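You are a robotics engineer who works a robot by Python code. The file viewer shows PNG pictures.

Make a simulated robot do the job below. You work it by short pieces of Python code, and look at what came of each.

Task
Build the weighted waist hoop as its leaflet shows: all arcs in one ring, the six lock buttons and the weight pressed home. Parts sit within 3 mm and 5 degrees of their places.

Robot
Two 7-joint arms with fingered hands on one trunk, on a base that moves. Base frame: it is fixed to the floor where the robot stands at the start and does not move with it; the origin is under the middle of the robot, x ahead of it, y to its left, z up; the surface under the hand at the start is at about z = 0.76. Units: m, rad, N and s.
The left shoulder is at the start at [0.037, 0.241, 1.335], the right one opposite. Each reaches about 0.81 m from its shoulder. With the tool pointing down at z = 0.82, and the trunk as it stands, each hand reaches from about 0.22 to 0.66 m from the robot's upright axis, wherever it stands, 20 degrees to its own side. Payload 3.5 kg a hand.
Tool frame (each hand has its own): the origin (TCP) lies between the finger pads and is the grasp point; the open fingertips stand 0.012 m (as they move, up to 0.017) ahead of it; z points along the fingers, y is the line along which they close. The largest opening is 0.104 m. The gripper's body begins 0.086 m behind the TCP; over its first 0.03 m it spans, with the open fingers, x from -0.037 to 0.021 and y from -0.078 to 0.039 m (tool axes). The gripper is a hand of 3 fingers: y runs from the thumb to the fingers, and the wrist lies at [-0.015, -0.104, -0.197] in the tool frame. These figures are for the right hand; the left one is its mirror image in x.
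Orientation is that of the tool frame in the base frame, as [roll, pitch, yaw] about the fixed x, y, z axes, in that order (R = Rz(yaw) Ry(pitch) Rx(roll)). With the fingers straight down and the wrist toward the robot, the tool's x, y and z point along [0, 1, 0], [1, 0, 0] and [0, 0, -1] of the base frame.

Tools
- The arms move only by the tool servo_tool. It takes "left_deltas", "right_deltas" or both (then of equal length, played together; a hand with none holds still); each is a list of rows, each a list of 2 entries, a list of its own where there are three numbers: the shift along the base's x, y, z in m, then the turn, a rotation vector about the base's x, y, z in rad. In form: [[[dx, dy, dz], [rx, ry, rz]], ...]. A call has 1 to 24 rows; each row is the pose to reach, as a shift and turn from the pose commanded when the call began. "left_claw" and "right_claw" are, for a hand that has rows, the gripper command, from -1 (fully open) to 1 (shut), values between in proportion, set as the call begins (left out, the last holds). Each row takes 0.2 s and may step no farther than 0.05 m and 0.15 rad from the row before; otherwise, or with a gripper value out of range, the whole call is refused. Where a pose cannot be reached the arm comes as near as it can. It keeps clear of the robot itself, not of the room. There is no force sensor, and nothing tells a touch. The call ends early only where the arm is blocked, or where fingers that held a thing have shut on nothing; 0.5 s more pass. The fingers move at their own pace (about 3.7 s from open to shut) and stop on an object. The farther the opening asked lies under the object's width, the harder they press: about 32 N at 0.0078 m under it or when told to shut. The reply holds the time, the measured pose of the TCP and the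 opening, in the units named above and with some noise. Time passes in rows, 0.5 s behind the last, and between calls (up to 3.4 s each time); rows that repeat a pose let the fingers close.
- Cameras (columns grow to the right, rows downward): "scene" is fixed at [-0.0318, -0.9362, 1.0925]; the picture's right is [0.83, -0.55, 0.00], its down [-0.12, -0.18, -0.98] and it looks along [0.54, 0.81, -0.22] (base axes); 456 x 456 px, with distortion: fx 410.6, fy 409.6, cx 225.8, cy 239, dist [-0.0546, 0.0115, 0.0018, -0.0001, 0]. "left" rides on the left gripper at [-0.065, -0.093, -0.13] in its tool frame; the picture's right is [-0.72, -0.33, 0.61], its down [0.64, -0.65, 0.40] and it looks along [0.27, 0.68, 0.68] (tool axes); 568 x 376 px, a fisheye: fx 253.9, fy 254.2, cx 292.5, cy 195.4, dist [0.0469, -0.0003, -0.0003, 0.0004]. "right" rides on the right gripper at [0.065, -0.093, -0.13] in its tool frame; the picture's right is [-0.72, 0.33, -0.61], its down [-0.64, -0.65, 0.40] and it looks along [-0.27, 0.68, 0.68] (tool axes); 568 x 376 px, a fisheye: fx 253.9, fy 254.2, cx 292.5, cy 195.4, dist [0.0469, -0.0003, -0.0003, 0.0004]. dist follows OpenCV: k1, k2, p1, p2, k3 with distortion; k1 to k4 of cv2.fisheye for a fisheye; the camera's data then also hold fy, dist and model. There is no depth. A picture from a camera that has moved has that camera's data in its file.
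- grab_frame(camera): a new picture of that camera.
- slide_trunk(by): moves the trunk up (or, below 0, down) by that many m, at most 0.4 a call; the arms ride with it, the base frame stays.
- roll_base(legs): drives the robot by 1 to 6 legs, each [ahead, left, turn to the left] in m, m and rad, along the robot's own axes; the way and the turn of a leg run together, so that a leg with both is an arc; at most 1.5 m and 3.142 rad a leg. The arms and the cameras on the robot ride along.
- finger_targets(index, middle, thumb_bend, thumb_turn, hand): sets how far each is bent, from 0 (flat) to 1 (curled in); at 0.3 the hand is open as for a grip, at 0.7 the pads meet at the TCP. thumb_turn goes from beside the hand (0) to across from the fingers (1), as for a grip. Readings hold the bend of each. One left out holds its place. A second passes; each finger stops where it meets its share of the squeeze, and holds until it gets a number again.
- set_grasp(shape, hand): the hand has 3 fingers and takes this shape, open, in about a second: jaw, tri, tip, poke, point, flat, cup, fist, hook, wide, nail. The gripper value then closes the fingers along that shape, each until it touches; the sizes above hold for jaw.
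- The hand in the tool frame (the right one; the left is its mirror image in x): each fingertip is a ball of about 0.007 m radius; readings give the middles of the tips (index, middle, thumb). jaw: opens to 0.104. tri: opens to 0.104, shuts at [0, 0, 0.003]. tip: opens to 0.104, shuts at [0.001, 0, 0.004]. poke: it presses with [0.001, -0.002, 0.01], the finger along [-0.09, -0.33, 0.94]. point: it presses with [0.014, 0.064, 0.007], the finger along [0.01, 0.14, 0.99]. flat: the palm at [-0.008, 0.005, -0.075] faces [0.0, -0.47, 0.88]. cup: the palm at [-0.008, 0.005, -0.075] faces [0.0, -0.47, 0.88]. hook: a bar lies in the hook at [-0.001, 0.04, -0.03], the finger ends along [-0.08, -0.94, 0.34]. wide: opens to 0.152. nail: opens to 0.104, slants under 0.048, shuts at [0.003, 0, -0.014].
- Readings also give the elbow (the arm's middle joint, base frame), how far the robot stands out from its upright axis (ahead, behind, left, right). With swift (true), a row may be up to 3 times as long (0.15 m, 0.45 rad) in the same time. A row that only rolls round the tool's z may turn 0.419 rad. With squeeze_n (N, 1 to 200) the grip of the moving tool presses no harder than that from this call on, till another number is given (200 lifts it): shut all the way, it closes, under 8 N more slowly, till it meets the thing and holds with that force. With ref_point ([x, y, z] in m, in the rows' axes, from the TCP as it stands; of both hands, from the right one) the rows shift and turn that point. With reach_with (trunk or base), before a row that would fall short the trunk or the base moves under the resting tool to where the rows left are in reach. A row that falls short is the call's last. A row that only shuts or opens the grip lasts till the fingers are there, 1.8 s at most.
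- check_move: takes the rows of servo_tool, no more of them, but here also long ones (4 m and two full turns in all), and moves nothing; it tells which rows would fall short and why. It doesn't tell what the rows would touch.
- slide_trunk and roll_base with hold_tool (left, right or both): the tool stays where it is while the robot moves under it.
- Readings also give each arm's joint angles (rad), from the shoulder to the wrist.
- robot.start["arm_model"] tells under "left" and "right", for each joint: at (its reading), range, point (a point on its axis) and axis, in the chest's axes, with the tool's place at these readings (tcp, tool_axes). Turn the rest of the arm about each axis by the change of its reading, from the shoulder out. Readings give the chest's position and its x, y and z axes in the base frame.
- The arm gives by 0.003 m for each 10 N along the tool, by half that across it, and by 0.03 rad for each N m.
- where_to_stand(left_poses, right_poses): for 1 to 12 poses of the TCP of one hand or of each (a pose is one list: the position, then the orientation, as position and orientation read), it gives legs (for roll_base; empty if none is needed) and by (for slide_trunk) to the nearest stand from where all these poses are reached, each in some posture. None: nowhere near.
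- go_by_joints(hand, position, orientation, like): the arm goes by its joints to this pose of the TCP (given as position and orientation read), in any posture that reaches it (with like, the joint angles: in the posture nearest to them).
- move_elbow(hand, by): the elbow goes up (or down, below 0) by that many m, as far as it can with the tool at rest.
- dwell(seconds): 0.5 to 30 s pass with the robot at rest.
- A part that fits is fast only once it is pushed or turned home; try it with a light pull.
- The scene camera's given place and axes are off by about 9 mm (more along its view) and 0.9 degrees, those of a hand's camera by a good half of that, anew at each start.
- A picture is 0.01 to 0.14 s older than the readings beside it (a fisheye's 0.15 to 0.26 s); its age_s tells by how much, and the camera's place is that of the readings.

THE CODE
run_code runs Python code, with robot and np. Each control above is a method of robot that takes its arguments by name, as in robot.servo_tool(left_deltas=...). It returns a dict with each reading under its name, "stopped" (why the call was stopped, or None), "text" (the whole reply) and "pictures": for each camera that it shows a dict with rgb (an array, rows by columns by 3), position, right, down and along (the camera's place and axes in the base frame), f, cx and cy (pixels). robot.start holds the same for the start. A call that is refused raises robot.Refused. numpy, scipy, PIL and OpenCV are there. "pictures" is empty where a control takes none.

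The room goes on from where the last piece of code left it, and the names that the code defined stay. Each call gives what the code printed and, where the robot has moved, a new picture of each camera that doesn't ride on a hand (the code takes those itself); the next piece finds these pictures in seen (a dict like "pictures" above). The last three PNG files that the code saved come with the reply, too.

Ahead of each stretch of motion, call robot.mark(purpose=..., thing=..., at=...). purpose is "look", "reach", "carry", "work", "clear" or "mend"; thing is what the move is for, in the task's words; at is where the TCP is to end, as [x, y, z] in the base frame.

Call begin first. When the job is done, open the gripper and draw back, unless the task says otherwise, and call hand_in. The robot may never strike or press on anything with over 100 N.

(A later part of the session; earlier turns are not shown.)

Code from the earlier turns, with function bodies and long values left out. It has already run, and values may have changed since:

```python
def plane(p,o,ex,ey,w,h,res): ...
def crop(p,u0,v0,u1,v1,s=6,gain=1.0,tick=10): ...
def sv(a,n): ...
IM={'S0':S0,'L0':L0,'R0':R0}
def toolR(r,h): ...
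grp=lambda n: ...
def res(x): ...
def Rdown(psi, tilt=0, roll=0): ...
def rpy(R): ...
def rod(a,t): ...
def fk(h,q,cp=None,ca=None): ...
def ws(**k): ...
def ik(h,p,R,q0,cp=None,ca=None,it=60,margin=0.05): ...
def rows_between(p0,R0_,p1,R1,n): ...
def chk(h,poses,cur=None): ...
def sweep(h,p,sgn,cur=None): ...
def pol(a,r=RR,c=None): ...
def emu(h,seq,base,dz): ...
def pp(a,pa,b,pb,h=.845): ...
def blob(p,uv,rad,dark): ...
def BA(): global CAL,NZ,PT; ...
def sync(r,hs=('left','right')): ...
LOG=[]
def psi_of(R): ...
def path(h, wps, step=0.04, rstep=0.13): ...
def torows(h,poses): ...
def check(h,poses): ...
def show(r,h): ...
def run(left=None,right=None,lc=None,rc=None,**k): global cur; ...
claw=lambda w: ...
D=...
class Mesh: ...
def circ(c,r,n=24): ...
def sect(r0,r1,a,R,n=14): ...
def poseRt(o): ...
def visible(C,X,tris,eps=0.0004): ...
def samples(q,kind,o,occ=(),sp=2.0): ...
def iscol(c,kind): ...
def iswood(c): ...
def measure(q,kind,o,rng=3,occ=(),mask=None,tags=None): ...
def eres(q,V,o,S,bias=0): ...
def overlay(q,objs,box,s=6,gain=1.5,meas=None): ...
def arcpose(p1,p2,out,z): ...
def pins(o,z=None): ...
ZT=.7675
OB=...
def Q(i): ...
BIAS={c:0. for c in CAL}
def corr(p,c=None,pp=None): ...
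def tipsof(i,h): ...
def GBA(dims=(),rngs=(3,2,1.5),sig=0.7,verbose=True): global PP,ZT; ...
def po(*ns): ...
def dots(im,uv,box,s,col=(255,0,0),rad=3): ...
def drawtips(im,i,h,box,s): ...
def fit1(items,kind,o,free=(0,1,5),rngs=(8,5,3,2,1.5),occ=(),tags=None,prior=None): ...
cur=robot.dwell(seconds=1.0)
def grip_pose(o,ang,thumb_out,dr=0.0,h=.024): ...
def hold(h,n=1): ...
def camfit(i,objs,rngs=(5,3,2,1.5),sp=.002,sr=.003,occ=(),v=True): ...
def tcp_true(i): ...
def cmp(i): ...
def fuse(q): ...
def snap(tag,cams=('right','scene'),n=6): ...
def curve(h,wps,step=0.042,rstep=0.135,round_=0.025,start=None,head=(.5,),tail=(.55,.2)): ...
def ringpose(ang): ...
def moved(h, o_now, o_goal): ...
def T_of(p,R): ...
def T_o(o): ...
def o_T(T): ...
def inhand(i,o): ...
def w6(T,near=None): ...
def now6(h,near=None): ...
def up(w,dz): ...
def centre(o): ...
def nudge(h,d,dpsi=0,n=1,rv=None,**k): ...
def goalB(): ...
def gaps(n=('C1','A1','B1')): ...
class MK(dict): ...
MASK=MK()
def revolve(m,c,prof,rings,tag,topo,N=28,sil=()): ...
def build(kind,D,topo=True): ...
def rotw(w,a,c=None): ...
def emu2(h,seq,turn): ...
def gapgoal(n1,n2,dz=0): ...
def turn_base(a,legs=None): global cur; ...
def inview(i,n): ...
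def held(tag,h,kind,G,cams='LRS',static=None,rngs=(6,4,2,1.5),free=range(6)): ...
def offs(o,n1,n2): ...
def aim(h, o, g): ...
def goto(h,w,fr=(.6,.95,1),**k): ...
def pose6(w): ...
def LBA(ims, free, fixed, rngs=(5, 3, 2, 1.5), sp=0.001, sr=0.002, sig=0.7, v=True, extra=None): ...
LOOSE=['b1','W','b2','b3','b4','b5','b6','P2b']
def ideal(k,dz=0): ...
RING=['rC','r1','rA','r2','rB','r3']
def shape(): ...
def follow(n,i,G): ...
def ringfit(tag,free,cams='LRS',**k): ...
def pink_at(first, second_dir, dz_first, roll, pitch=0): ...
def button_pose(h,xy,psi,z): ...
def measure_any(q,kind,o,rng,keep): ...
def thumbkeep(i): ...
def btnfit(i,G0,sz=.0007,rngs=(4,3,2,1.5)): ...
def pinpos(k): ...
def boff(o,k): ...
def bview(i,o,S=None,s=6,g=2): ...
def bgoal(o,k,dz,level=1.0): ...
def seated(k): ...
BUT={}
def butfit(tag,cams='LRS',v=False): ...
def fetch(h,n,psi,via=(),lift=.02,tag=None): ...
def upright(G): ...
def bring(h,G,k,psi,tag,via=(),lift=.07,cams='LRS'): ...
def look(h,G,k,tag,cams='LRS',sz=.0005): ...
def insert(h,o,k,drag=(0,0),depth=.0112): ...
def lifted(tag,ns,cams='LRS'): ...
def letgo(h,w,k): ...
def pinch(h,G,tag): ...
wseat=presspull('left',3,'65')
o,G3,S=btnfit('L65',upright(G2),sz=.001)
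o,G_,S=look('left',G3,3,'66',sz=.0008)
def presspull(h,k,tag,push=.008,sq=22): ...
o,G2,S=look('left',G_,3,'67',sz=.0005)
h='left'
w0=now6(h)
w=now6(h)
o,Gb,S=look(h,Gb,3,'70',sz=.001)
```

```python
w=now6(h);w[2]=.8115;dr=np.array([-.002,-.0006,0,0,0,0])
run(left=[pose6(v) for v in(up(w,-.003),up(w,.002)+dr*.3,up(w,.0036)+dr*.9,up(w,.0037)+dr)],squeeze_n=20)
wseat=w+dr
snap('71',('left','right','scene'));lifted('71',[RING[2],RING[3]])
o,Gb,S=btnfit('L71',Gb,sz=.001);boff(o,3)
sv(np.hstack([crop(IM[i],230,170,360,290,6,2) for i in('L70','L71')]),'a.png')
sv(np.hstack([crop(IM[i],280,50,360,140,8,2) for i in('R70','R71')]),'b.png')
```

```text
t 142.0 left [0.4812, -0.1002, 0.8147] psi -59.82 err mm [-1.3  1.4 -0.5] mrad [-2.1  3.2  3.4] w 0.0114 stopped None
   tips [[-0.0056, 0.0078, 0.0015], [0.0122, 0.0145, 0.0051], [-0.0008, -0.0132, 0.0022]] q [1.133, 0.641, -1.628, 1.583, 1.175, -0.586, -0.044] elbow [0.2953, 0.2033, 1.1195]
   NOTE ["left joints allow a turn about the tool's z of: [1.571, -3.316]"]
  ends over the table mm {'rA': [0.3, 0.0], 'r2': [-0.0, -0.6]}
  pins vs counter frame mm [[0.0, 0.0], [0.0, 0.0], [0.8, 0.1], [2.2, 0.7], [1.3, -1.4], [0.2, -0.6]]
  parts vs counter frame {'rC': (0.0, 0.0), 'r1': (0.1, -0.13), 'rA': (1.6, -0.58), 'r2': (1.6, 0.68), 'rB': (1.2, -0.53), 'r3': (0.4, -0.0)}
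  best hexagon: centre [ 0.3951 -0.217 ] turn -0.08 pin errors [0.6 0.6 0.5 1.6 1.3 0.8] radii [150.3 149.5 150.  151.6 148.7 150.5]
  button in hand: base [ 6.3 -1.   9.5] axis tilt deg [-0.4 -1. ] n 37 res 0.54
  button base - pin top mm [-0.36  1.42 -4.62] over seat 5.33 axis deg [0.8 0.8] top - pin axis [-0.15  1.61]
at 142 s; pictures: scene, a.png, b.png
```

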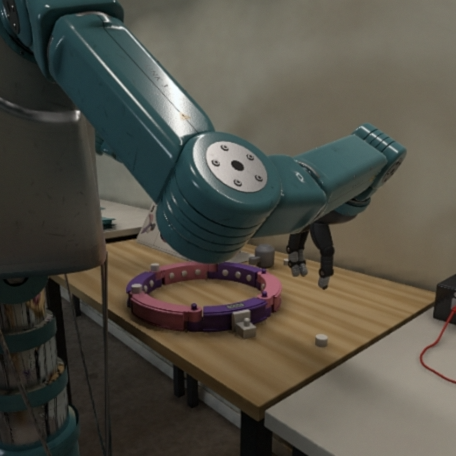

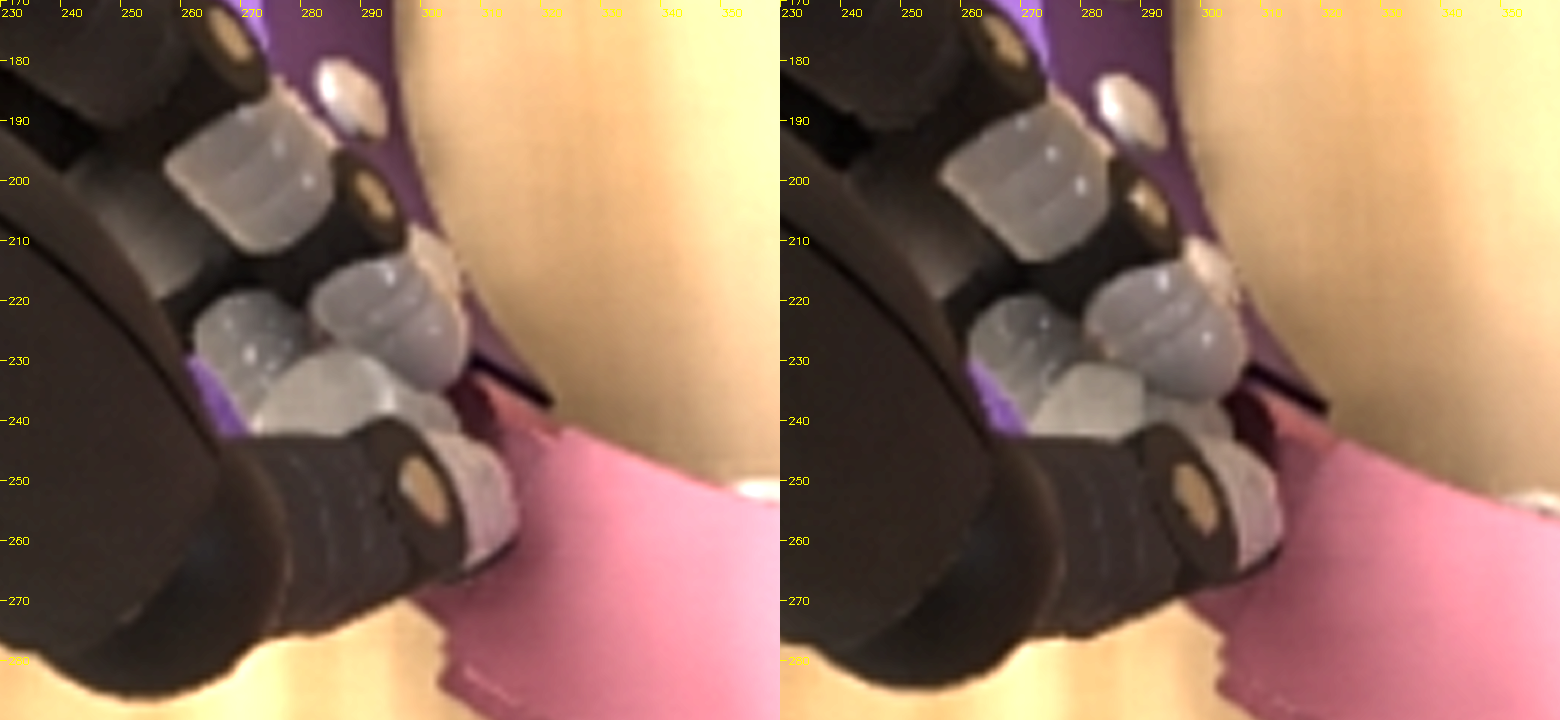

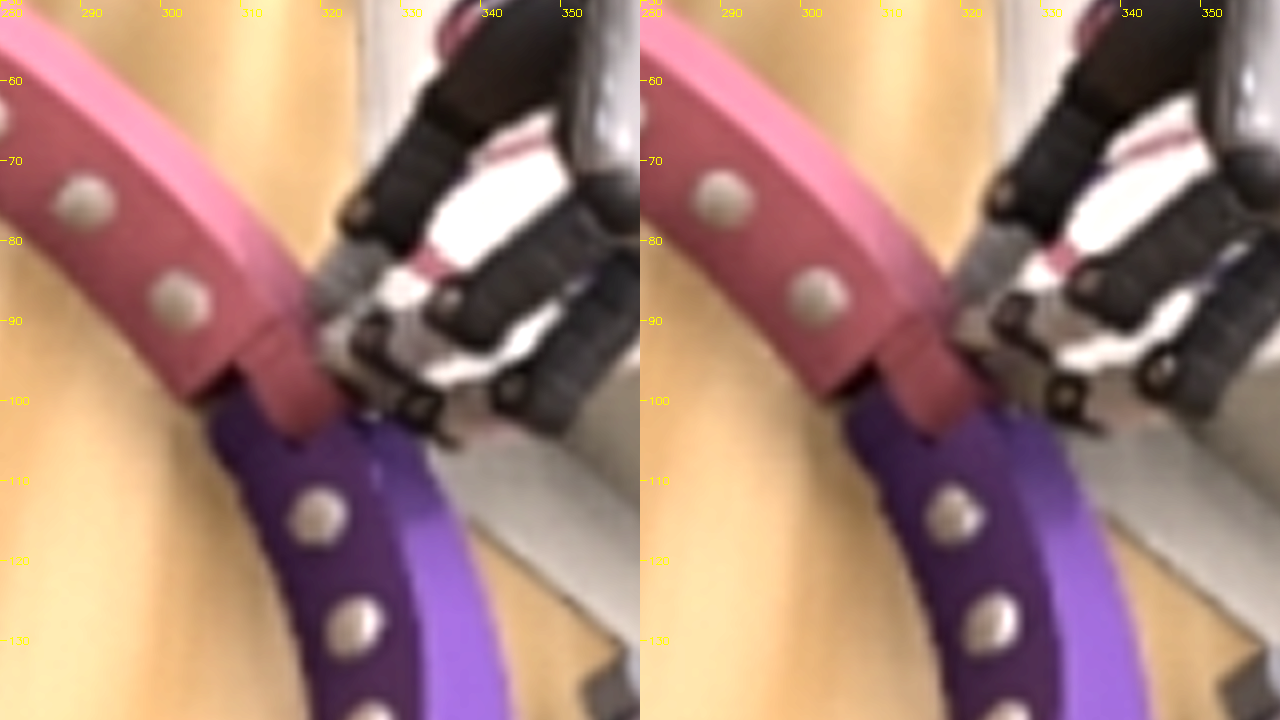

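```python
for c,r in LOG[-32:]:
    print(r['t'],np.round(c['left'][0],4),r['left_position'],r['left_width'],np.round(np.array(r['left_fingertips'])[:,2]*1e3,1))
print(cur['text'])
```

```text
95.5 [0.2415 0.0289 0.7737] [0.2421, 0.0289, 0.7726] 0.0333 [3.7 3.6 3. ]
96.9 [0.2415 0.0289 0.7737] [0.2421, 0.0292, 0.7728] 0.0161 [4.1 4.1 1.3]
99.3 [ 0.2466 -0.1924  0.8278] [0.2452, -0.1911, 0.8277] 0.0155 [3.3 4.1 3.4]
101.2 [ 0.2465 -0.194   0.8125] [0.2468, -0.1927, 0.8133] 0.0155 [3.3 3.8 2.2]
102.2 [ 0.2465 -0.194   0.8063] [0.2458, -0.1933, 0.8117] 0.0169 [3.  3.1 2.2]
103.5 [ 0.2465 -0.194   0.8165] [0.2462, -0.1935, 0.8154] 0.0145 [4.  3.8 2.8]
104.4 [ 0.2465 -0.194   0.8125] [0.2459, -0.1934, 0.8118] 0.0157 [3.7 3.2 2.8]
105.9 [ 0.2465 -0.194   0.8125] [0.2459, -0.1934, 0.8117] 0.0245 [4.3 3.3 3.1]
106.6 [ 0.2481 -0.1928  0.832 ] [0.2487, -0.1919, 0.8309] 0.0247 [4.3 3.3 2.7]
108.4 [ 0.2481 -0.1928  0.832 ] [0.2485, -0.1922, 0.8312] 0.0003 [3.7 2.8 2.4]
109.8 [ 0.2479 -0.1956  0.815 ] [0.2467, -0.1942, 0.8266] 0.0003 [3.  0.7 2.1]
110.9 [ 0.2479 -0.1956  0.832 ] [0.2489, -0.1951, 0.8303] 0.0003 [4.  1.9 1.6]
113.8 [0.1952 0.1349 0.7739] [0.1961, 0.1376, 0.773] 0.0355 [3.8 3.6 3.1]
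114.7 [0.1934 0.1353 0.7739] [0.1937, 0.1352, 0.7738] 0.0199 [4.  4.4 3.3]
115.5 [0.1934 0.1353 0.7739] [0.1936, 0.1352, 0.7739] 0.0179 [3.5 3.8 2.5]
118.1 [ 0.3375 -0.0755  0.8269] [0.3363, -0.0753, 0.8267] 0.0163 [2.7 4.1 2.7]
120.0 [ 0.3344 -0.078   0.8133] [0.3344, -0.0776, 0.8142] 0.0159 [3.2 4.  1.8]
120.9 [ 0.3344 -0.078   0.8073] [0.3336, -0.0778, 0.812] 0.0175 [3.2 3.6 1.8]
121.8 [ 0.3344 -0.078   0.8168] [0.333, -0.0773, 0.8149] 0.0172 [3.6 2.9 1.8]
122.7 [ 0.334  -0.0791  0.813 ] [0.3333, -0.0785, 0.8137] 0.0165 [3.6 3.8 1.8]
124.0 [ 0.334  -0.0791  0.813 ] [0.3331, -0.0784, 0.8136] 0.0289 [4.  3.8 3.4]
126.7 [0.3977 0.1456 0.7739] [0.3982, 0.1464, 0.7743] 0.0335 [3.7 4.  2.3]
128.1 [0.3967 0.144  0.7739] [0.3972, 0.1452, 0.7736] 0.0155 [3.5 4.  1.6]
130.8 [ 0.4837 -0.0989  0.8279] [0.4832, -0.098, 0.8264] 0.0157 [4.  4.  3.1]
132.8 [ 0.4839 -0.1013  0.8149] [0.4843, -0.1005, 0.8141] 0.0154 [2.9 4.  2.8]
133.7 [ 0.4839 -0.1013  0.8089] [0.4845, -0.1005, 0.8124] 0.0142 [3.5 2.2 2.8]
134.6 [ 0.4839 -0.1013  0.8184] [0.4837, -0.1003, 0.8181] 0.0142 [3.5 2.2 2.8]
135.5 [ 0.4839 -0.1013  0.8295] [0.4835, -0.0994, 0.8301] 0.0142 [3.9 4.6 2.6]
137.4 [ 0.485  -0.1019  0.8135] [0.4847, -0.103, 0.8162] 0.0158 [3.3 2.8 1.8]
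139.4 [ 0.4845 -0.101   0.8102] [0.485, -0.1003, 0.8123] 0.0147 [3.3 3.7 3.6]
140.6 [ 0.4845 -0.101   0.804 ] [0.4844, -0.1008, 0.8109] 0.0119 [2.  2.8 1.5]
142.0 [ 0.4825 -0.1016  0.8152] [0.4812, -0.1002, 0.8147] 0.0114 [1.5 5.1 2.2]
t: 142.0
left_position: [0.4812, -0.1002, 0.8147]
left_orientation: [-3.129, 0.027, 0.527]
left_width: 0.0114
left_shape: jaw
left_bend: [0.71, 0.63, 0.65, 1.0]
left_fingertips: [[-0.0056, 0.0078, 0.0015], [0.0122, 0.0145, 0.0051], [-0.0008, -0.0132, 0.0022]]
left_joint angles: [1.133, 0.641, -1.628, 1.583, 1.175, -0.586, -0.044]
left_elbow: [0.2953, 0.2033, 1.1195]
right_position: [0.4351, -0.4937, 0.8847]
right_orientation: [-3.135, -0.003, 2.973]
right_width: 0.0507
right_shape: jaw
right_bend: [0.5, 0.5, 0.5, 1.0]
right_fingertips: [[0.0062, 0.0326, 0.0042], [-0.0102, 0.0322, 0.0037], [0.0003, -0.0344, 0.0027]]
right_joint angles: [0.339, 0.771, -0.194, 1.693, 1.393, -1.497, -1.129]
right_elbow: [0.1579, -0.6424, 1.048]
left joints allow a turn about the tool's z of: [1.571, -3.316]
trunk travel left (down, up): [-0.35, 0.405]
robot x, y, heading: [0.0227, -0.1954, 0.011]
stands out: [0.508, 0.24, 0.464, 0.518]
chest position: [0.0541, -0.197, 1.2549]
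chest axes: [[0.9958, 0.0079, -0.0911], [-0.008, 1.0, 0.0], [0.0911, 0.0007, 0.9958]]
at 142 s; pictures: none, as the robot has not moved
```

```python
w=button_pose(h,pinpos(3),-60,.8125);w[:2]-=[.0008,.0010]
print(w,now6(h))
w1=now6(h);w1[2]=.8115;w1[0]+=.0005
robot.mark(purpose='mend',thing='lock button',at=[float(w1[0]),float(w1[1]),.8115])
run(left=[pose6(up(w1,.001)),pose6(w1)])
run(left=hold(h),lc=claw(.030))
OB['k3']=('button',seated(3));BUT['k3']=3
snap('72',('left','right','scene'));butfit('72');cmp('L72')
sv(np.hstack([bview('L72',OB['k3'][1])]),'a.png')
sv(np.hstack([crop(IM[i],300,70,350,120,10,2) for i in('R70','R71','R72')]),'b.png')
```

```text
[  0.4857  -0.0992   0.8125 -60.       0.       0.    ] [  0.4825  -0.1016   0.8152 -60.0144  -0.7332  -1.3268]
t 142.9 left [0.4827, -0.1006, 0.8124] psi -59.88 err mm [-0.3  1.   0.9] mrad [0.8 0.3 2.3] w 0.0118 stopped None
   tips [[-0.0056, 0.0078, 0.0015], [0.0108, 0.0142, 0.0034], [-0.0008, -0.0132, 0.0022]] q [1.127, 0.637, -1.628, 1.573, 1.175, -0.579, -0.049] elbow [0.2939, 0.1994, 1.1206]
   NOTE ["left joints allow a turn about the tool's z of: [0.0, -3.316]"]
t 144.5 left [0.4827, -0.1004, 0.812] psi -59.88 err mm [-0.3  1.2  0.5] mrad [0.8 0.3 2.3] w 0.0331 stopped None
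   tips [[-0.0051, 0.0235, 0.0032], [0.0102, 0.025, 0.0036], [0.0005, -0.0229, 0.0029]] q [1.127, 0.637, -1.628, 1.573, 1.175, -0.579, -0.049] elbow [0.2939, 0.1994, 1.1206]
   NOTE ["left joints allow a turn about the tool's z of: [0.0, -3.316]"]
  pins vs counter frame mm [[0.0, 0.0], [0.0, 0.0], [0.9, -0.5], [2.5, 0.2], [1.4, -1.6], [0.3, -0.7]]
  parts vs counter frame {'rC': (0.0, 0.0), 'r1': (0.2, -0.37), 'rA': (1.8, -0.65), 'r2': (1.9, 0.66), 'rB': (1.4, -0.57), 'r3': (0.5, 0.03)}
  best hexagon: centre [ 0.3952 -0.2173] turn -0.14 pin errors [0.6 0.8 0.4 1.6 1.3 0.9] radii [150.2 149.3 150.1 151.5 148.7 150.5]
  buttons: base over the arc mm {'k5': 0.44, 'k4': 0.84, 'k3': 1.77} off axis {'k5': [0.1, -0.0], 'k4': [0.1, 0.1], 'k3': [-0.0, -0.1]}
   L72 true-read [ 1.   0.3 -0. ] [-1.5  0.6  0.9] true-cmd [0.7 1.5 0.5] [-0.8  0.9  3.2]
at 144 s; pictures: scene, a.png, b.png
```

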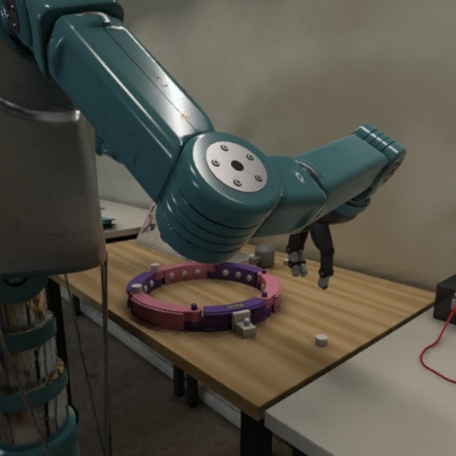

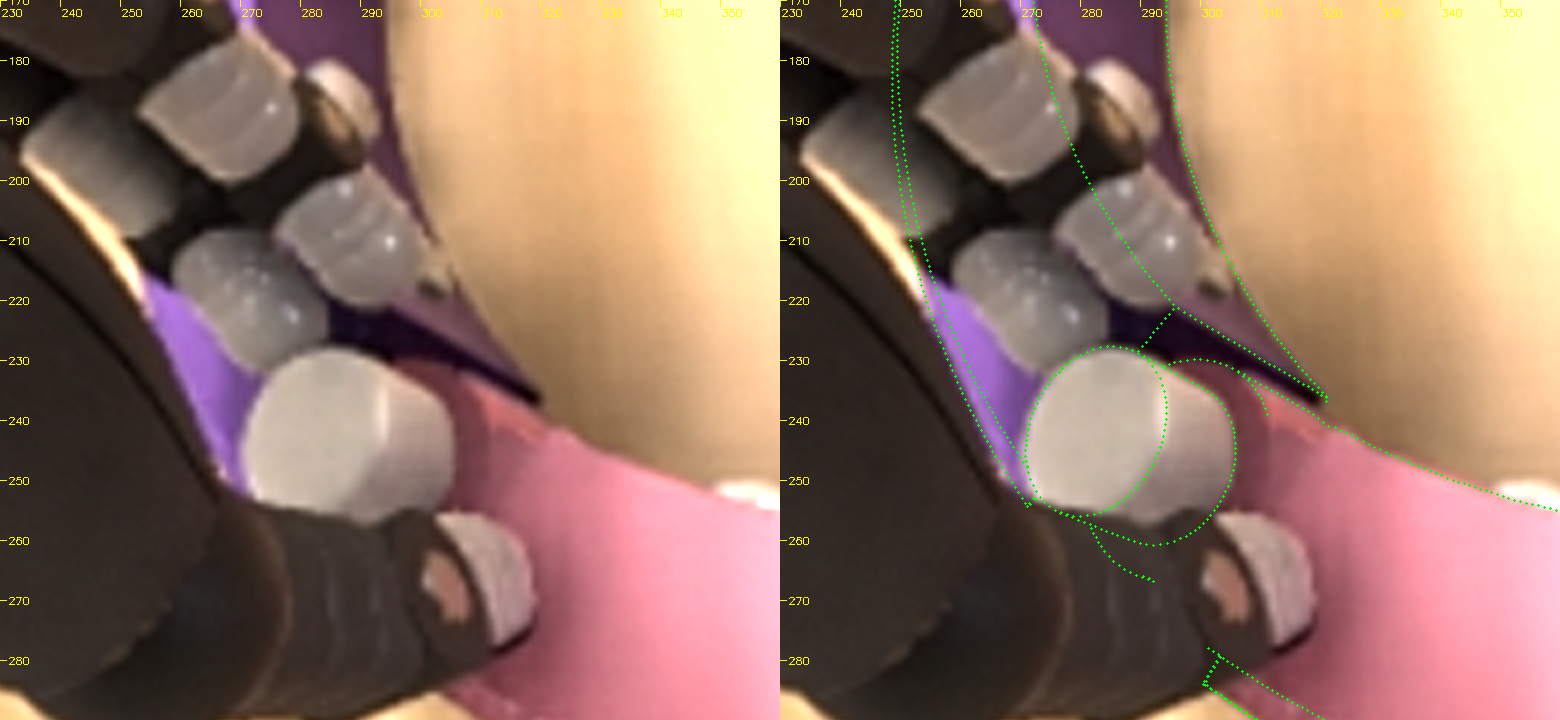

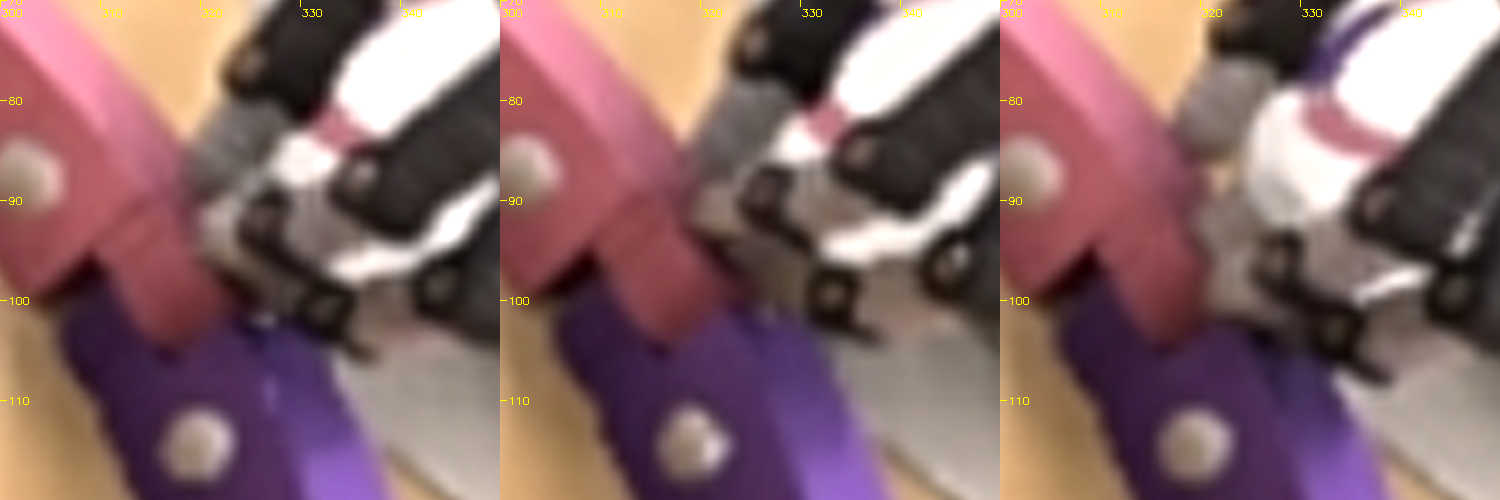

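```python
def tippress(h,k,psi,tag,depth=.815):
    w=button_pose(h,pinpos(k),psi,.831);w[:2]-=BIAS[h]
    robot.mark(purpose='work',thing='lock button',at=[float(w[0]),float(w[1]),.826])
    w0=now6(h,psi);v=w0.copy();v[2]=.825
    run(**{h:[pose6(v),pose6(w)]})
    run(**{h:hold(h),h[0]+'c':1})
    run(**{h:[pose6(np.r_[w[:2],z,w[3:]]) for z in(.827,.823,.819,depth+.001,depth,depth)]})
    snap(tag,('left','right','scene'));return w
BIAS={'left':np.array([.0007,.0012]),'right':np.zeros(2)}
wp=tippress(h,3,-60,'73')
butfit('73');cmp('L73')
sv(np.hstack([bview('L73',OB['k3'][1])]),'a.png')
sv(np.hstack([crop(IM[i],300,60,360,120,10,2) for i in('R72','R73')]),'b.png')
```

```text
t 145.4 left [0.4867, -0.0995, 0.8304] psi -59.81 err mm [ 0.6  0.5 -0.6] mrad [-0.  -1.2  3.4] w 0.0313 stopped None
   tips [[-0.0058, 0.0223, 0.0043], [0.011, 0.0218, 0.0038], [0.0005, -0.0229, 0.0029]] q [1.147, 0.663, -1.611, 1.63, 1.134, -0.606, -0.009] elbow [0.2936, 0.2119, 1.1265]
   NOTE ["left joints allow a turn about the tool's z of: [1.92, -3.491]"]
t 147.2 left [0.4865, -0.0996, 0.8301] psi -59.81 err mm [ 0.4  0.4 -0.9] mrad [-1.   0.6  3.4] w 0.0 stopped None
   tips [[-0.0054, 0.0036, 0.0039], [0.0106, 0.0026, 0.0038], [-0.0001, -0.0074, 0.003]] q [1.147, 0.663, -1.611, 1.63, 1.134, -0.606, -0.009] elbow [0.2936, 0.2119, 1.1265]
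   NOTE ["left joints allow a turn about the tool's z of: [1.92, -3.491]"]
t 148.5 left [0.4881, -0.1013, 0.8258] psi -59.75 err mm [ 2.  -1.3 10.8] mrad [-10.3  -9.4   4.4] w 0.0 stopped None
   tips [[-0.006, 0.0024, 0.0031], [0.01, -0.0005, 0.002], [0.0002, -0.0039, 0.0019]] q [1.134, 0.653, -1.607, 1.606, 1.136, -0.585, -0.023] elbow [0.2949, 0.2086, 1.1227]
   NOTE ["left joints allow a turn about the tool's z of: [0.0, -3.316]"]
Traceback (most recent call last):
  File "code73", line 14, in butfit
    LBA([c+tag for c in cams],{**{n:PL for n in RING},**{n:(0,1,2) for n in BUT}},LOOSE,extra=ex,rngs=(3,2,1.5),v=v);shape()
    ~~~^^^^^^^^^^^^^^^^^^^^^^^^^^^^^^^^^^^^^^^^^^^^^^^^^^^^^^^^^^^^^^^^^^^^^^^^^^^^^^^^^^^^^^^^^^^^^^^^^^^^^^^^^^^^^
  File "code51", line 27, in LBA
    r0=f();cols=[]
  File "code51", line 18, in <lambda>
    B=[(lambda i=i,n=n,S=S:eres(corr(IM[i],CAL[IM[i]['cam']]+X.get(('nz',i),0)),Vs[OB[n][0]],op(n),S,BIAS[IM[i]['cam']])/sig,[k for k in(('nz',i),('ob',n)) if k in X],rng/4/sig,(i,n)) for (i,n),S in M.items()]
                           ~~~~^^^^^^^^^^^^^^^^^^^^^^^^^^^^^^^^^^^^^^^^^^^^^^^^^^^^^^^^^^^^^^^^^^^^^^^^^^^^^^^^^^^^^^^^^
  File "code18", line 125, in eres
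    return (((proj(q,X)-S['m'])*S['n']).sum(1)+bias*S['pol'])*S['W']
                                               ~~~~^~~~~~~~~
ValueError: operands could not be broadcast together with shapes (2,) (217,)
at 149 s; pictures: scene
```

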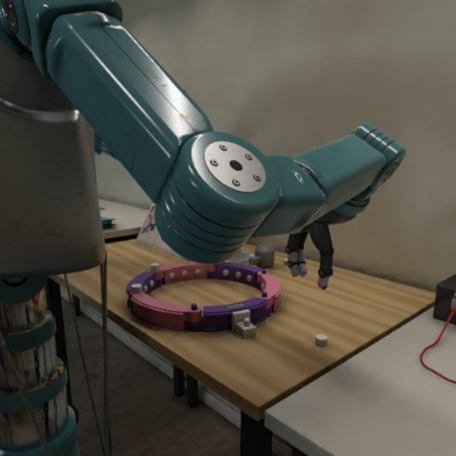

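```python
TB={'left':np.array([.0007,.0012]),'right':np.zeros(2)}
import linecache
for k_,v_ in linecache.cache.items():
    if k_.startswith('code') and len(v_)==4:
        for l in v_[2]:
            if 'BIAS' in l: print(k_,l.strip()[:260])
import gc
for x_ in gc.get_objects():
    if type(x_) is dict and set(map(str,x_.keys()))=={'left','right','scene'} and all(np.isscalar(v) or np.size(v)==1 and not isinstance(v,dict) for v in x_.values()): print(x_)
```

```text
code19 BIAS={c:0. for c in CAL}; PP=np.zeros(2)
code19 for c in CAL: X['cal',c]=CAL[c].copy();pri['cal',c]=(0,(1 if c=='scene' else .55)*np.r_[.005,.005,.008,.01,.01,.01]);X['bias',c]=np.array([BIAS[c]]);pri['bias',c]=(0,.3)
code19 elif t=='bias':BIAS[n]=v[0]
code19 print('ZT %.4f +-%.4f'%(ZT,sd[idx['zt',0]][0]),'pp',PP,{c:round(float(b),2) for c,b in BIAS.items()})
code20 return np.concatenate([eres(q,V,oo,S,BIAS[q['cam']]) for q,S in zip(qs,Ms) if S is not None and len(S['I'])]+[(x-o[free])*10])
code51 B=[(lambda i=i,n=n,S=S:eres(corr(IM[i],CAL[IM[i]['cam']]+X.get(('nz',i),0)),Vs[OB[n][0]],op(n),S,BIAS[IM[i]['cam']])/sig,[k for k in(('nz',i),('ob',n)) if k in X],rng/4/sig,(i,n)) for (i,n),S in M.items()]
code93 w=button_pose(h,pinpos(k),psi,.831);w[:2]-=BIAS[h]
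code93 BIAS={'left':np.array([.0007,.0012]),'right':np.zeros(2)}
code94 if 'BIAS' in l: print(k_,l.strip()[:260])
at 149 s; pictures: none, as the robot has not moved
```

```python
BIAS={}
Vs={k:build(k,D,False).V for k in{OB[n][0] for n in RING+LOOSE}}
for i in('L72','R72','S72'):
    r=[];a=[]
    alln=RING+list(BUT)+LOOSE
    for n in alln:
        if i[0]!='S' and not inview(i,n): continue
        S=measure(Q(i),*OB[n],rng=1.5,occ=[OB[k] for k in alln if k!=n],mask=MASK.get(i))
        if S is None or len(S['I'])<6: continue
        r0=eres(Q(i),Vs[OB[n][0]],OB[n][1],S,0.);r.append(r0);a.append(eres(Q(i),Vs[OB[n][0]],OB[n][1],S,1.)-r0)
    r=np.concatenate(r);a=np.concatenate(a);b=0
    for it in range(10):
        w_=1/(1+((r+a*b)/.35)**2);b=-(w_*a*r).sum()/(w_*a*a).sum()
    BIAS[IM[i]['cam']]=float(b)
print(BIAS)
def tippress(h,k,psi,tag,depth=.815):
    w=button_pose(h,pinpos(k),psi,.831);w[:2]-=TB[h]
    robot.mark(purpose='work',thing='lock button',at=[float(w[0]),float(w[1]),.826])
    w0=now6(h,psi);v=w0.copy();v[2]=.825
    run(**{h:[pose6(v),pose6(w)]})
    run(**{h:hold(h),h[0]+'c':1})
    run(**{h:[pose6(np.r_[w[:2],z,w[3:]]) for z in(.827,.823,.819,depth+.001,depth,depth)]})
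    snap(tag,('left','right','scene'));return w
butfit('73');cmp('L73')
sv(np.hstack([bview('L73',OB['k3'][1])]),'a.png')
sv(np.hstack([crop(IM[i],300,60,360,120,10,2) for i in('R72','R73')]),'b.png')
```

```text
{'left': -0.03433843939170337, 'right': -0.06839846330930846, 'scene': -0.07930437408525186}
  pins vs counter frame mm [[0.0, 0.0], [0.0, 0.0], [0.8, -0.6], [2.7, 0.2], [1.7, -1.6], [0.3, -0.6]]
  parts vs counter frame {'rC': (0.0, 0.0), 'r1': (0.2, -0.4), 'rA': (1.9, -0.78), 'r2': (1.9, 0.58), 'rB': (1.4, -0.64), 'r3': (0.4, -0.03)}
  best hexagon: centre [ 0.3953 -0.2172] turn -0.18 pin errors [0.5 0.8 0.3 1.7 1.4 0.9] radii [150.2 149.3 149.9 151.6 148.6 150.5]
  buttons: base over the arc mm {'k5': 0.38, 'k4': 0.67, 'k3': 0.63} off axis {'k5': [0.1, -0.0], 'k4': [-0.1, 0.1], 'k3': [-0.0, -0.1]}
   L73 true-read [ 0.5  0.1 -0. ] [ 0.8  3.  -0.3] true-cmd [ 2.5 -1.2 10.8] [-9.5 -6.5  4.1]
at 149 s; pictures: a.png, b.png
```

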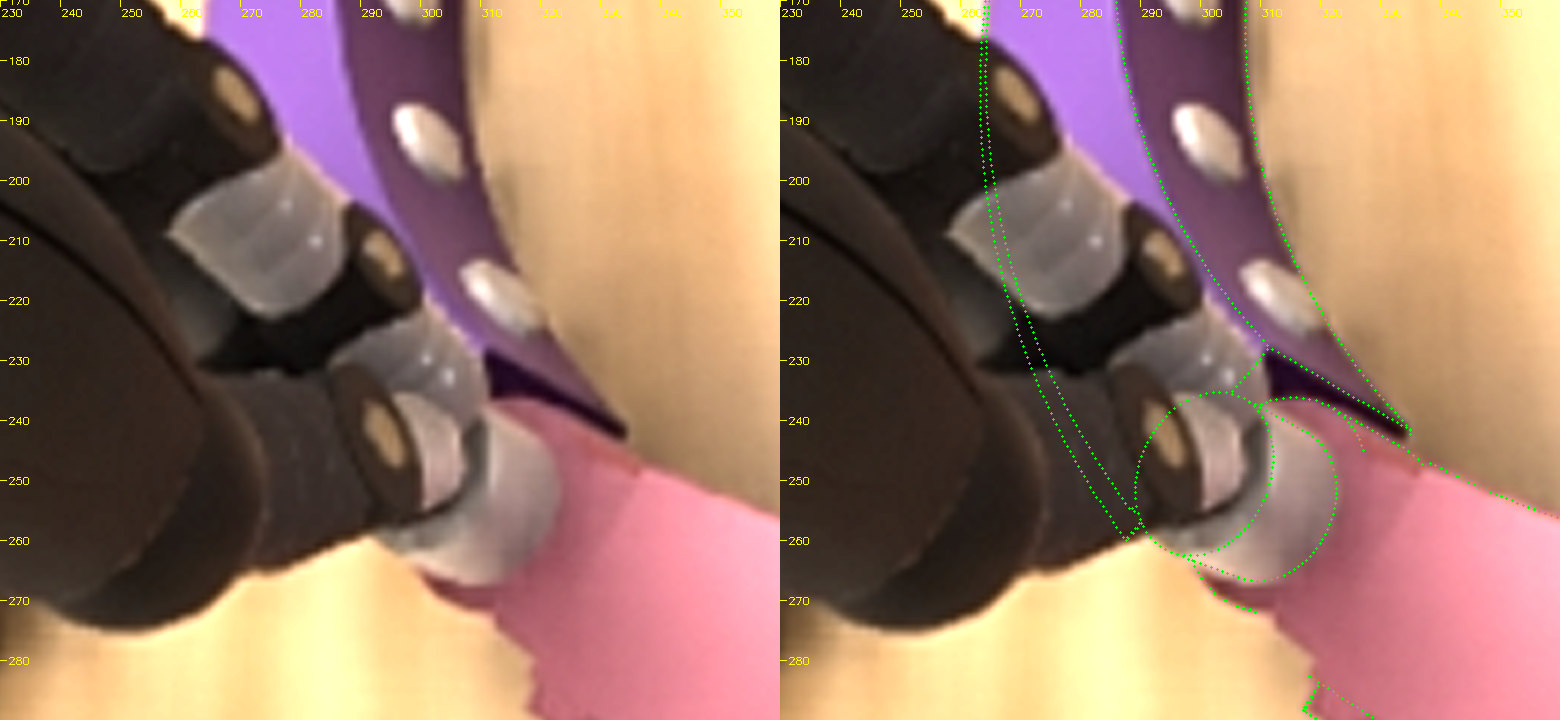

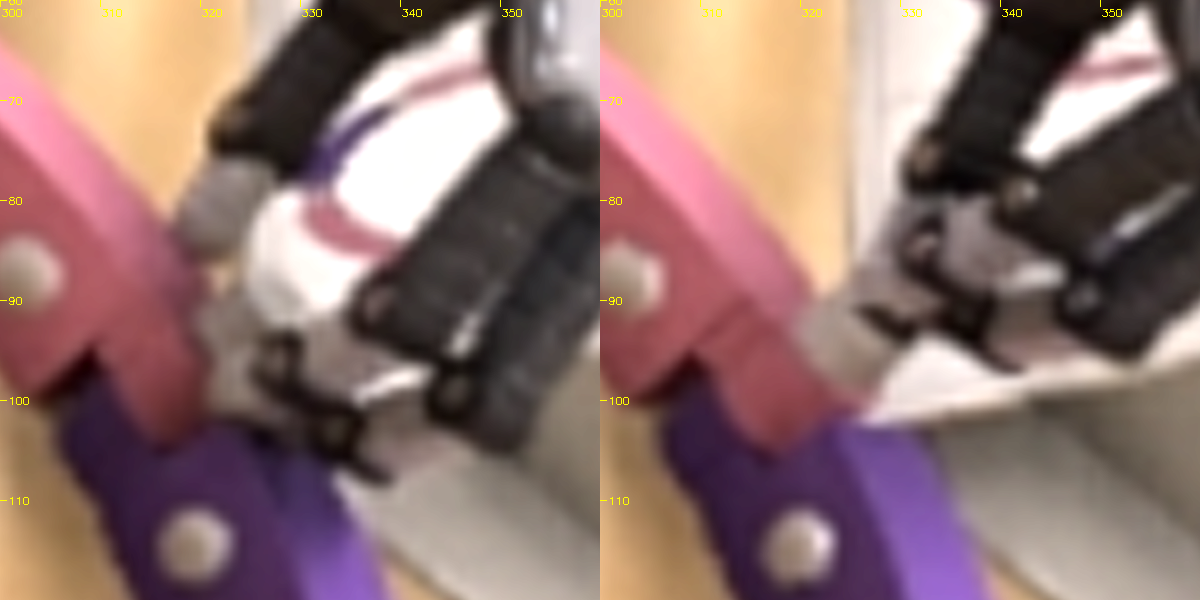

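```python
def retake(h,k,wp,tag):
    w=wp.copy();w[2]=.8138
    robot.mark(purpose='work',thing='lock button',at=list(map(float,w[:3])))
    run(**{h:[pose6(np.r_[wp[:2],z,wp[3:]]) for z in(.824,.8295)]})
    run(**{h:hold(h),h[0]+'c':claw(.029)})
    run(**{h:[pose6(up(w,d)) for d in(.008,.0015,0)]})
    snap(tag,('left','right','scene'));butfit(tag);cmp(h[0].upper()+tag)
    G=inhand(h[0].upper()+tag,OB['k%d'%k][1]);print('  in hand',np.round(G[:3,3]*1e3,1));return G
Gb=retake(h,3,wp,'74')
sv(np.hstack([bview('L74',OB['k3'][1])]),'a.png')
```

```text
t 149.3 left [0.4861, -0.0992, 0.8283] psi -59.86 err mm [-0.   0.8 -1.2] mrad [-1.   0.6  2.4] w 0.0 stopped None
   tips [[-0.0065, 0.002, 0.0037], [0.0107, 0.0001, 0.0031], [-0.0006, -0.0038, 0.0013]] q [1.157, 0.665, -1.634, 1.628, 1.136, -0.588, -0.002] elbow [0.2939, 0.2066, 1.1264]
   NOTE ["left joints allow a turn about the tool's z of: [1.92, -3.491]"]
t 150.5 left [0.4864, -0.0992, 0.8286] psi -59.86 err mm [ 0.3  0.8 -0.9] mrad [-1.   0.6  2.4] w 0.0291 stopped None
   tips [[-0.0057, 0.0219, 0.0046], [0.0113, 0.0221, 0.0044], [0.0008, -0.0222, 0.0031]] q [1.157, 0.663, -1.634, 1.627, 1.138, -0.59, -0.003] elbow [0.2939, 0.2066, 1.1264]
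   NOTE ["left joints allow a turn about the tool's z of: [1.92, -3.491]"]
t 151.4 left [0.4855, -0.0992, 0.813] psi -59.86 err mm [-0.6  0.8 -0.8] mrad [-1.   0.6  2.4] w 0.0283 stopped None
   tips [[-0.0061, 0.0213, 0.0035], [0.0113, 0.0221, 0.0044], [0.0, -0.0218, 0.0029]] q [1.133, 0.644, -1.639, 1.581, 1.138, -0.56, -0.026] elbow [0.2937, 0.2026, 1.1223]
   NOTE ["left joints allow a turn about the tool's z of: [0.0, -2.618]"]
  pins vs counter frame mm [[0.0, -0.0], [0.0, -0.0], [0.8, -0.4], [2.4, 0.2], [1.5, -1.7], [0.2, -0.7]]
  parts vs counter frame {'rC': (0.0, 0.0), 'r1': (0.1, -0.33), 'rA': (1.7, -0.68), 'r2': (1.9, 0.65), 'rB': (1.4, -0.64), 'r3': (0.5, 0.05)}
  best hexagon: centre [ 0.3953 -0.2172] turn -0.14 pin errors [0.6 0.7 0.4 1.6 1.5 0.9] radii [150.2 149.3 150.  151.5 148.5 150.6]
  buttons: base over the arc mm {'k5': 0.43, 'k4': 0.69, 'k3': 0.65} off axis {'k5': [0.1, -0.0], 'k4': [0.1, 0.1], 'k3': [-0.0, -0.1]}
   L74 true-read [0.9 0.  1.5] [0.1 1.3 0.1] true-cmd [0.3 0.8 0.7] [-0.9  1.8  2.5]
  in hand [ 2.6  0.4 14.1]
at 151 s; pictures: scene, a.png
```

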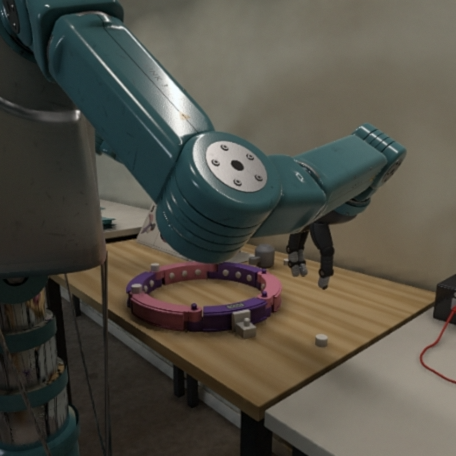

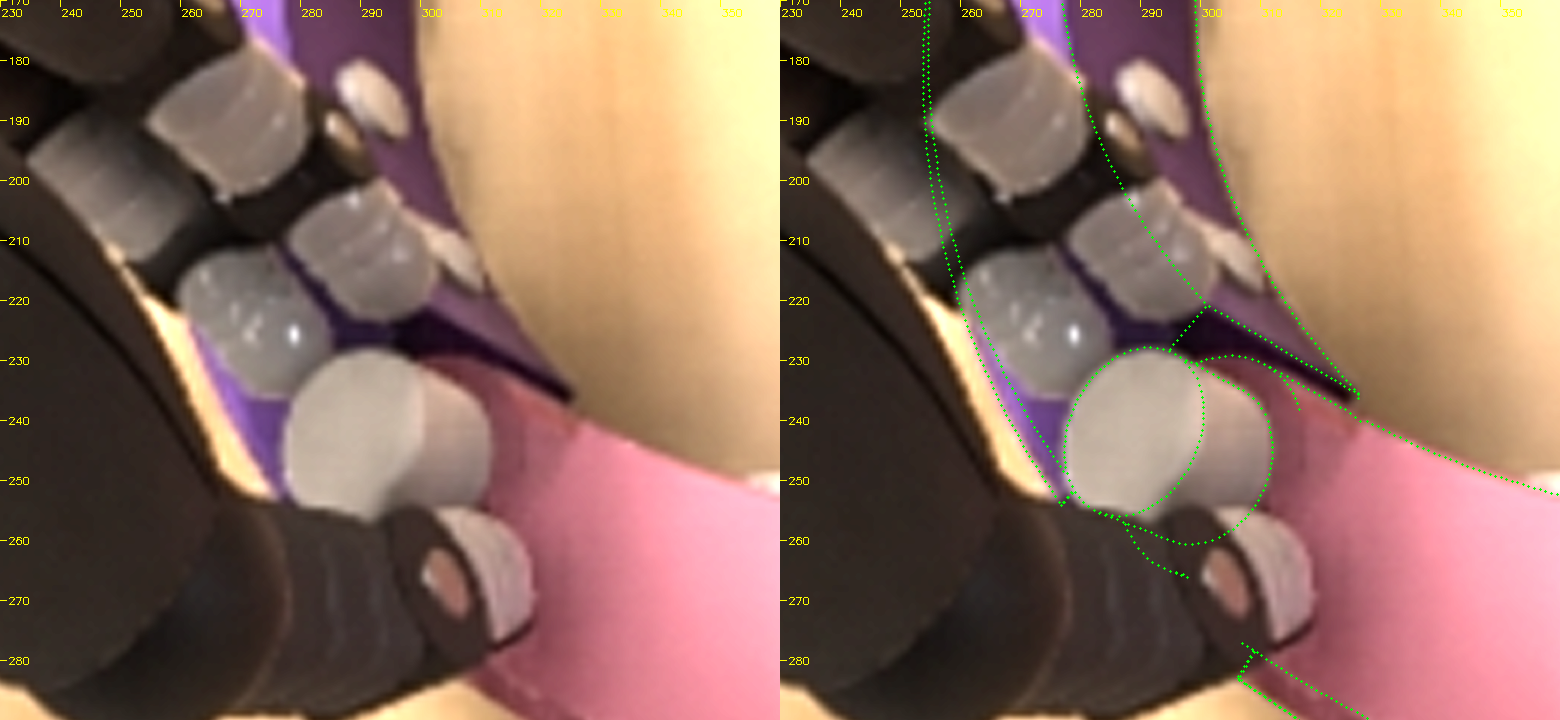

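```python
run(left=hold(h),lc=claw(.0125),squeeze_n=14)
w=now6(h);dr=np.array([-.002,-.0003,0,0,0,0])
run(left=[pose6(v) for v in(up(w,.0015),up(w,.003)+dr*.5,up(w,.0032)+dr)])
wseat=w+dr
snap('75',('left','right','scene'));lifted('75',[RING[2],RING[3]])
sv(np.hstack([crop(IM[i],230,170,360,290,6,2) for i in('L74','L75')]),'a.png')
```

```text
t 152.8 left [0.4853, -0.0991, 0.8128] psi -59.86 err mm [-0.8  0.9 -1. ] mrad [0.9 1.7 2.4] w 0.0152 stopped None
   tips [[-0.0068, 0.0113, 0.0045], [0.0107, 0.0142, 0.0044], [0.0001, -0.0166, 0.0038]] q [1.131, 0.644, -1.639, 1.583, 1.136, -0.56, -0.026] elbow [0.2937, 0.2026, 1.1223]
   NOTE ["left joints allow a turn about the tool's z of: [0.0, -2.618]"]
t 153.9 left [0.4838, -0.0995, 0.8157] psi -59.86 err mm [-0.3  0.8 -1.3] mrad [-1.   0.6  2.4] w 0.0135 stopped None
   tips [[-0.0056, 0.0119, 0.0042], [0.0107, 0.0142, 0.0044], [0.0, -0.0173, 0.0031]] q [1.134, 0.651, -1.635, 1.599, 1.126, -0.569, -0.012] elbow [0.2919, 0.2088, 1.1241]
   NOTE ["left joints allow a turn about the tool's z of: [1.745, -2.269]"]
  ends over the table mm {'rA': [-0.2, 2.8], 'r2': [2.9, -0.7]}
  pins vs counter frame mm [[0.0, 0.0], [0.0, 0.0], [-0.7, 1.4], [2.3, 2.6], [1.6, -1.8], [0.1, -0.6]]
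  parts vs counter frame {'rC': (0.0, 0.0), 'r1': (0.5, 0.3), 'rA': (1.8, -1.25), 'r2': (1.8, 1.38), 'rB': (1.4, -0.73), 'r3': (0.5, 0.04)}
  best hexagon: centre [ 0.3949 -0.2166] turn 0.05 pin errors [0.7 0.7 1.6 2.9 2.3 0.8] radii [150.5 150.  148.6 152.9 147.7 150.3]
at 154 s; pictures: scene, a.png
```

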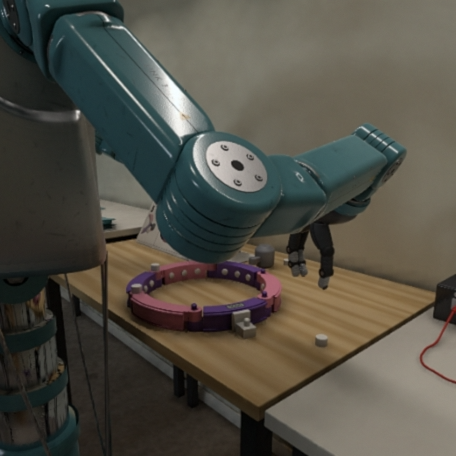

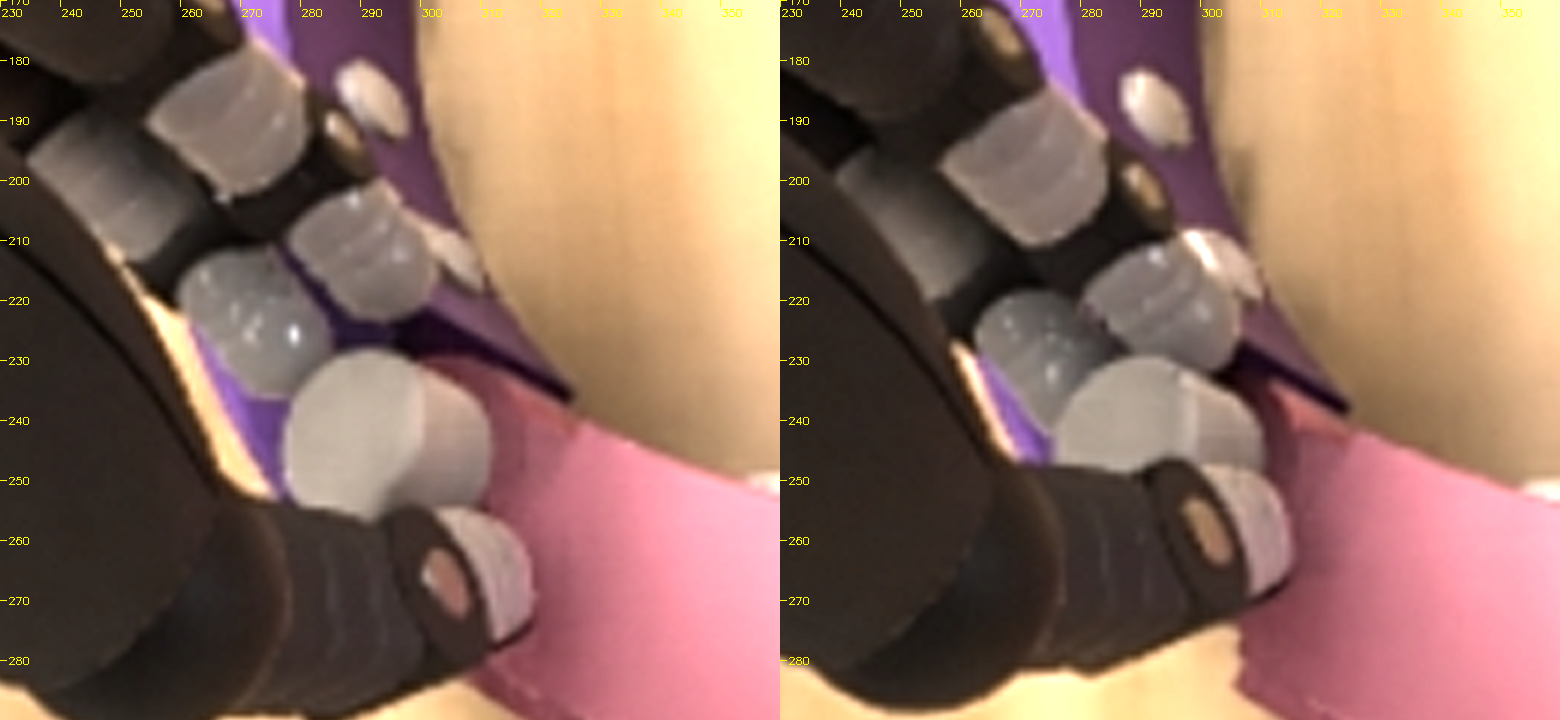

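```python
dr=np.array([-.0023,-.0026,0,0,0,0]);w=wseat
run(left=[pose6(v) for v in(up(w,.003)+dr*.7,up(w,.002)+dr,up(w,-.0003)+dr)])
wseat=w+dr
snap('76',('left','right','scene'));butfit('76');cmp('L76')
```

```text
t 155.1 left [0.4812, -0.1022, 0.8141] psi -59.86 err mm [-0.6  0.7  0.6] mrad [-1.   0.6  2.4] w 0.0148 stopped None
   tips [[-0.0055, 0.011, 0.0047], [0.0124, 0.0148, 0.0039], [0.0, -0.0173, 0.0031]] q [1.124, 0.648, -1.635, 1.602, 1.105, -0.567, 0.003] elbow [0.29, 0.2064, 1.1219]
   NOTE ["left joints allow a turn about the tool's z of: [1.745, -2.443]"]
  pins vs counter frame mm [[0.0, 0.0], [0.0, 0.0], [-1.0, -0.1], [-1.3, -0.2], [-0.4, -0.6], [0.1, -0.9]]
  parts vs counter frame {'rC': (0.0, 0.0), 'r1': (0.5, 0.2), 'rA': (1.1, 0.14), 'r2': (1.3, 0.04), 'rB': (0.8, 0.23), 'r3': (0.5, 0.13)}
  best hexagon: centre [ 0.394  -0.2171] turn 0.14 pin errors [0.5 0.2 0.6 0.6 0.4 0.6] radii [149.5 149.9 149.4 149.5 149.7 149.4]
  buttons: base over the arc mm {'k5': 0.37, 'k4': 0.86, 'k3': 0.71} off axis {'k5': [0.1, -0.0], 'k4': [0.1, 0.2], 'k3': [-0.2, -0.0]}
   L76 true-read [ 0.9  1.2 -0.6] [-0.1  1.2  0.7] true-cmd [ 0.2  1.9 -0. ] [-1.1  1.8  3.1]
at 155 s; pictures: scene
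```

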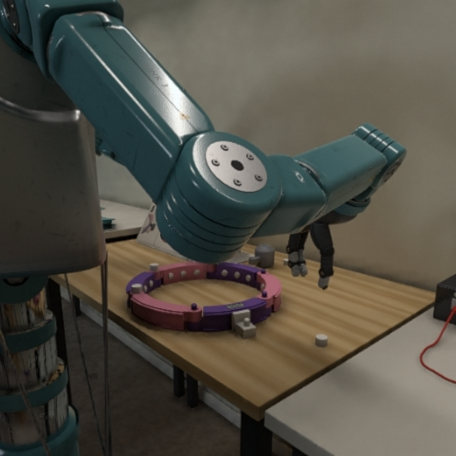

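```python
robot.mark(purpose='clear',thing='lock button',at=[float(wseat[0]),float(wseat[1]),.84])
run(left=hold('left'),lc=claw(.032))
snap('77',('left','right','scene'));butfit('77')
old=OB['b1'][1].copy();LBA(['R77','S77'],{'b1':(0,1)},RING+list(BUT),rngs=(3,2,1.5));print(np.round((OB['b1'][1]-old)[:2]*1e3,1))
wl0=now6('left',-60);wl=np.array([.37,-.02,.875,-68,0,0])
PLft=curve('left',[up(wl0,.05),wl],round_=[.02])
h='right';psi=72
w=button_pose(h,OB['b1'][1],psi,ZT+.0143)
PR=curve(h,[up(w,.06),w],round_=[.03],tail=(.5,.2,.04))
print(len(PLft),len(PR),check('left',PLft),check(h,PR))
wk=button_pose(h,pinpos(0),62,.81)
print(check(h,PR[-1:]+[pose6(up(w,.08)),pose6(up(wk,.04)),pose6(wk)]))
```

```text
t 156.4 left [0.4813, -0.1022, 0.8142] psi -59.86 err mm [-0.5  0.7  0.7] mrad [-1.   0.6  2.4] w 0.0299 stopped None
   tips [[-0.0063, 0.0223, 0.0055], [0.0107, 0.0245, 0.004], [0.0, -0.0242, 0.003]] q [1.124, 0.648, -1.635, 1.602, 1.107, -0.567, 0.003] elbow [0.29, 0.2064, 1.1219]
   NOTE ["left joints allow a turn about the tool's z of: [1.745, -2.443]"]
  pins vs counter frame mm [[0.0, 0.0], [0.0, 0.0], [-0.9, -0.2], [-0.9, -0.2], [-0.3, -0.5], [0.1, -0.9]]
  parts vs counter frame {'rC': (0.0, 0.0), 'r1': (0.5, 0.14), 'rA': (0.9, -0.02), 'r2': (1.1, -0.0), 'rB': (0.8, 0.22), 'r3': (0.5, 0.11)}
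  best hexagon: centre [ 0.3941 -0.2172] turn 0.10 pin errors [0.5 0.2 0.6 0.3 0.2 0.6] radii [149.6 149.8 149.4 149.7 149.8 149.5]
  buttons: base over the arc mm {'k5': 0.36, 'k4': 0.86, 'k3': 0.31} off axis {'k5': [0.1, -0.0], 'k4': [0.1, 0.2], 'k3': [-0.1, -0.1]}
   R77 {'b1': (50, 0.12), 'rC': (299, 0.07), 'r1': (66, 0.12), 'rA': (87, 0.09), 'r2': (112, 0.1), 'rB': (101, 0.11), 'r3': (140, 0.15), 'k5': (54, 0.1), 'k4': (54, 0.09), 'k3': (30, 0.17)}
   S77 {'b1': (55, 0.1)}
b1 [ 0.4545 -0.5094  0.7602] [ 0.   0.  -1.2]
[-0.1 -0.1]
7 6 every row is in reach every row is in reach
every row is in reach
at 156 s; pictures: scene
```

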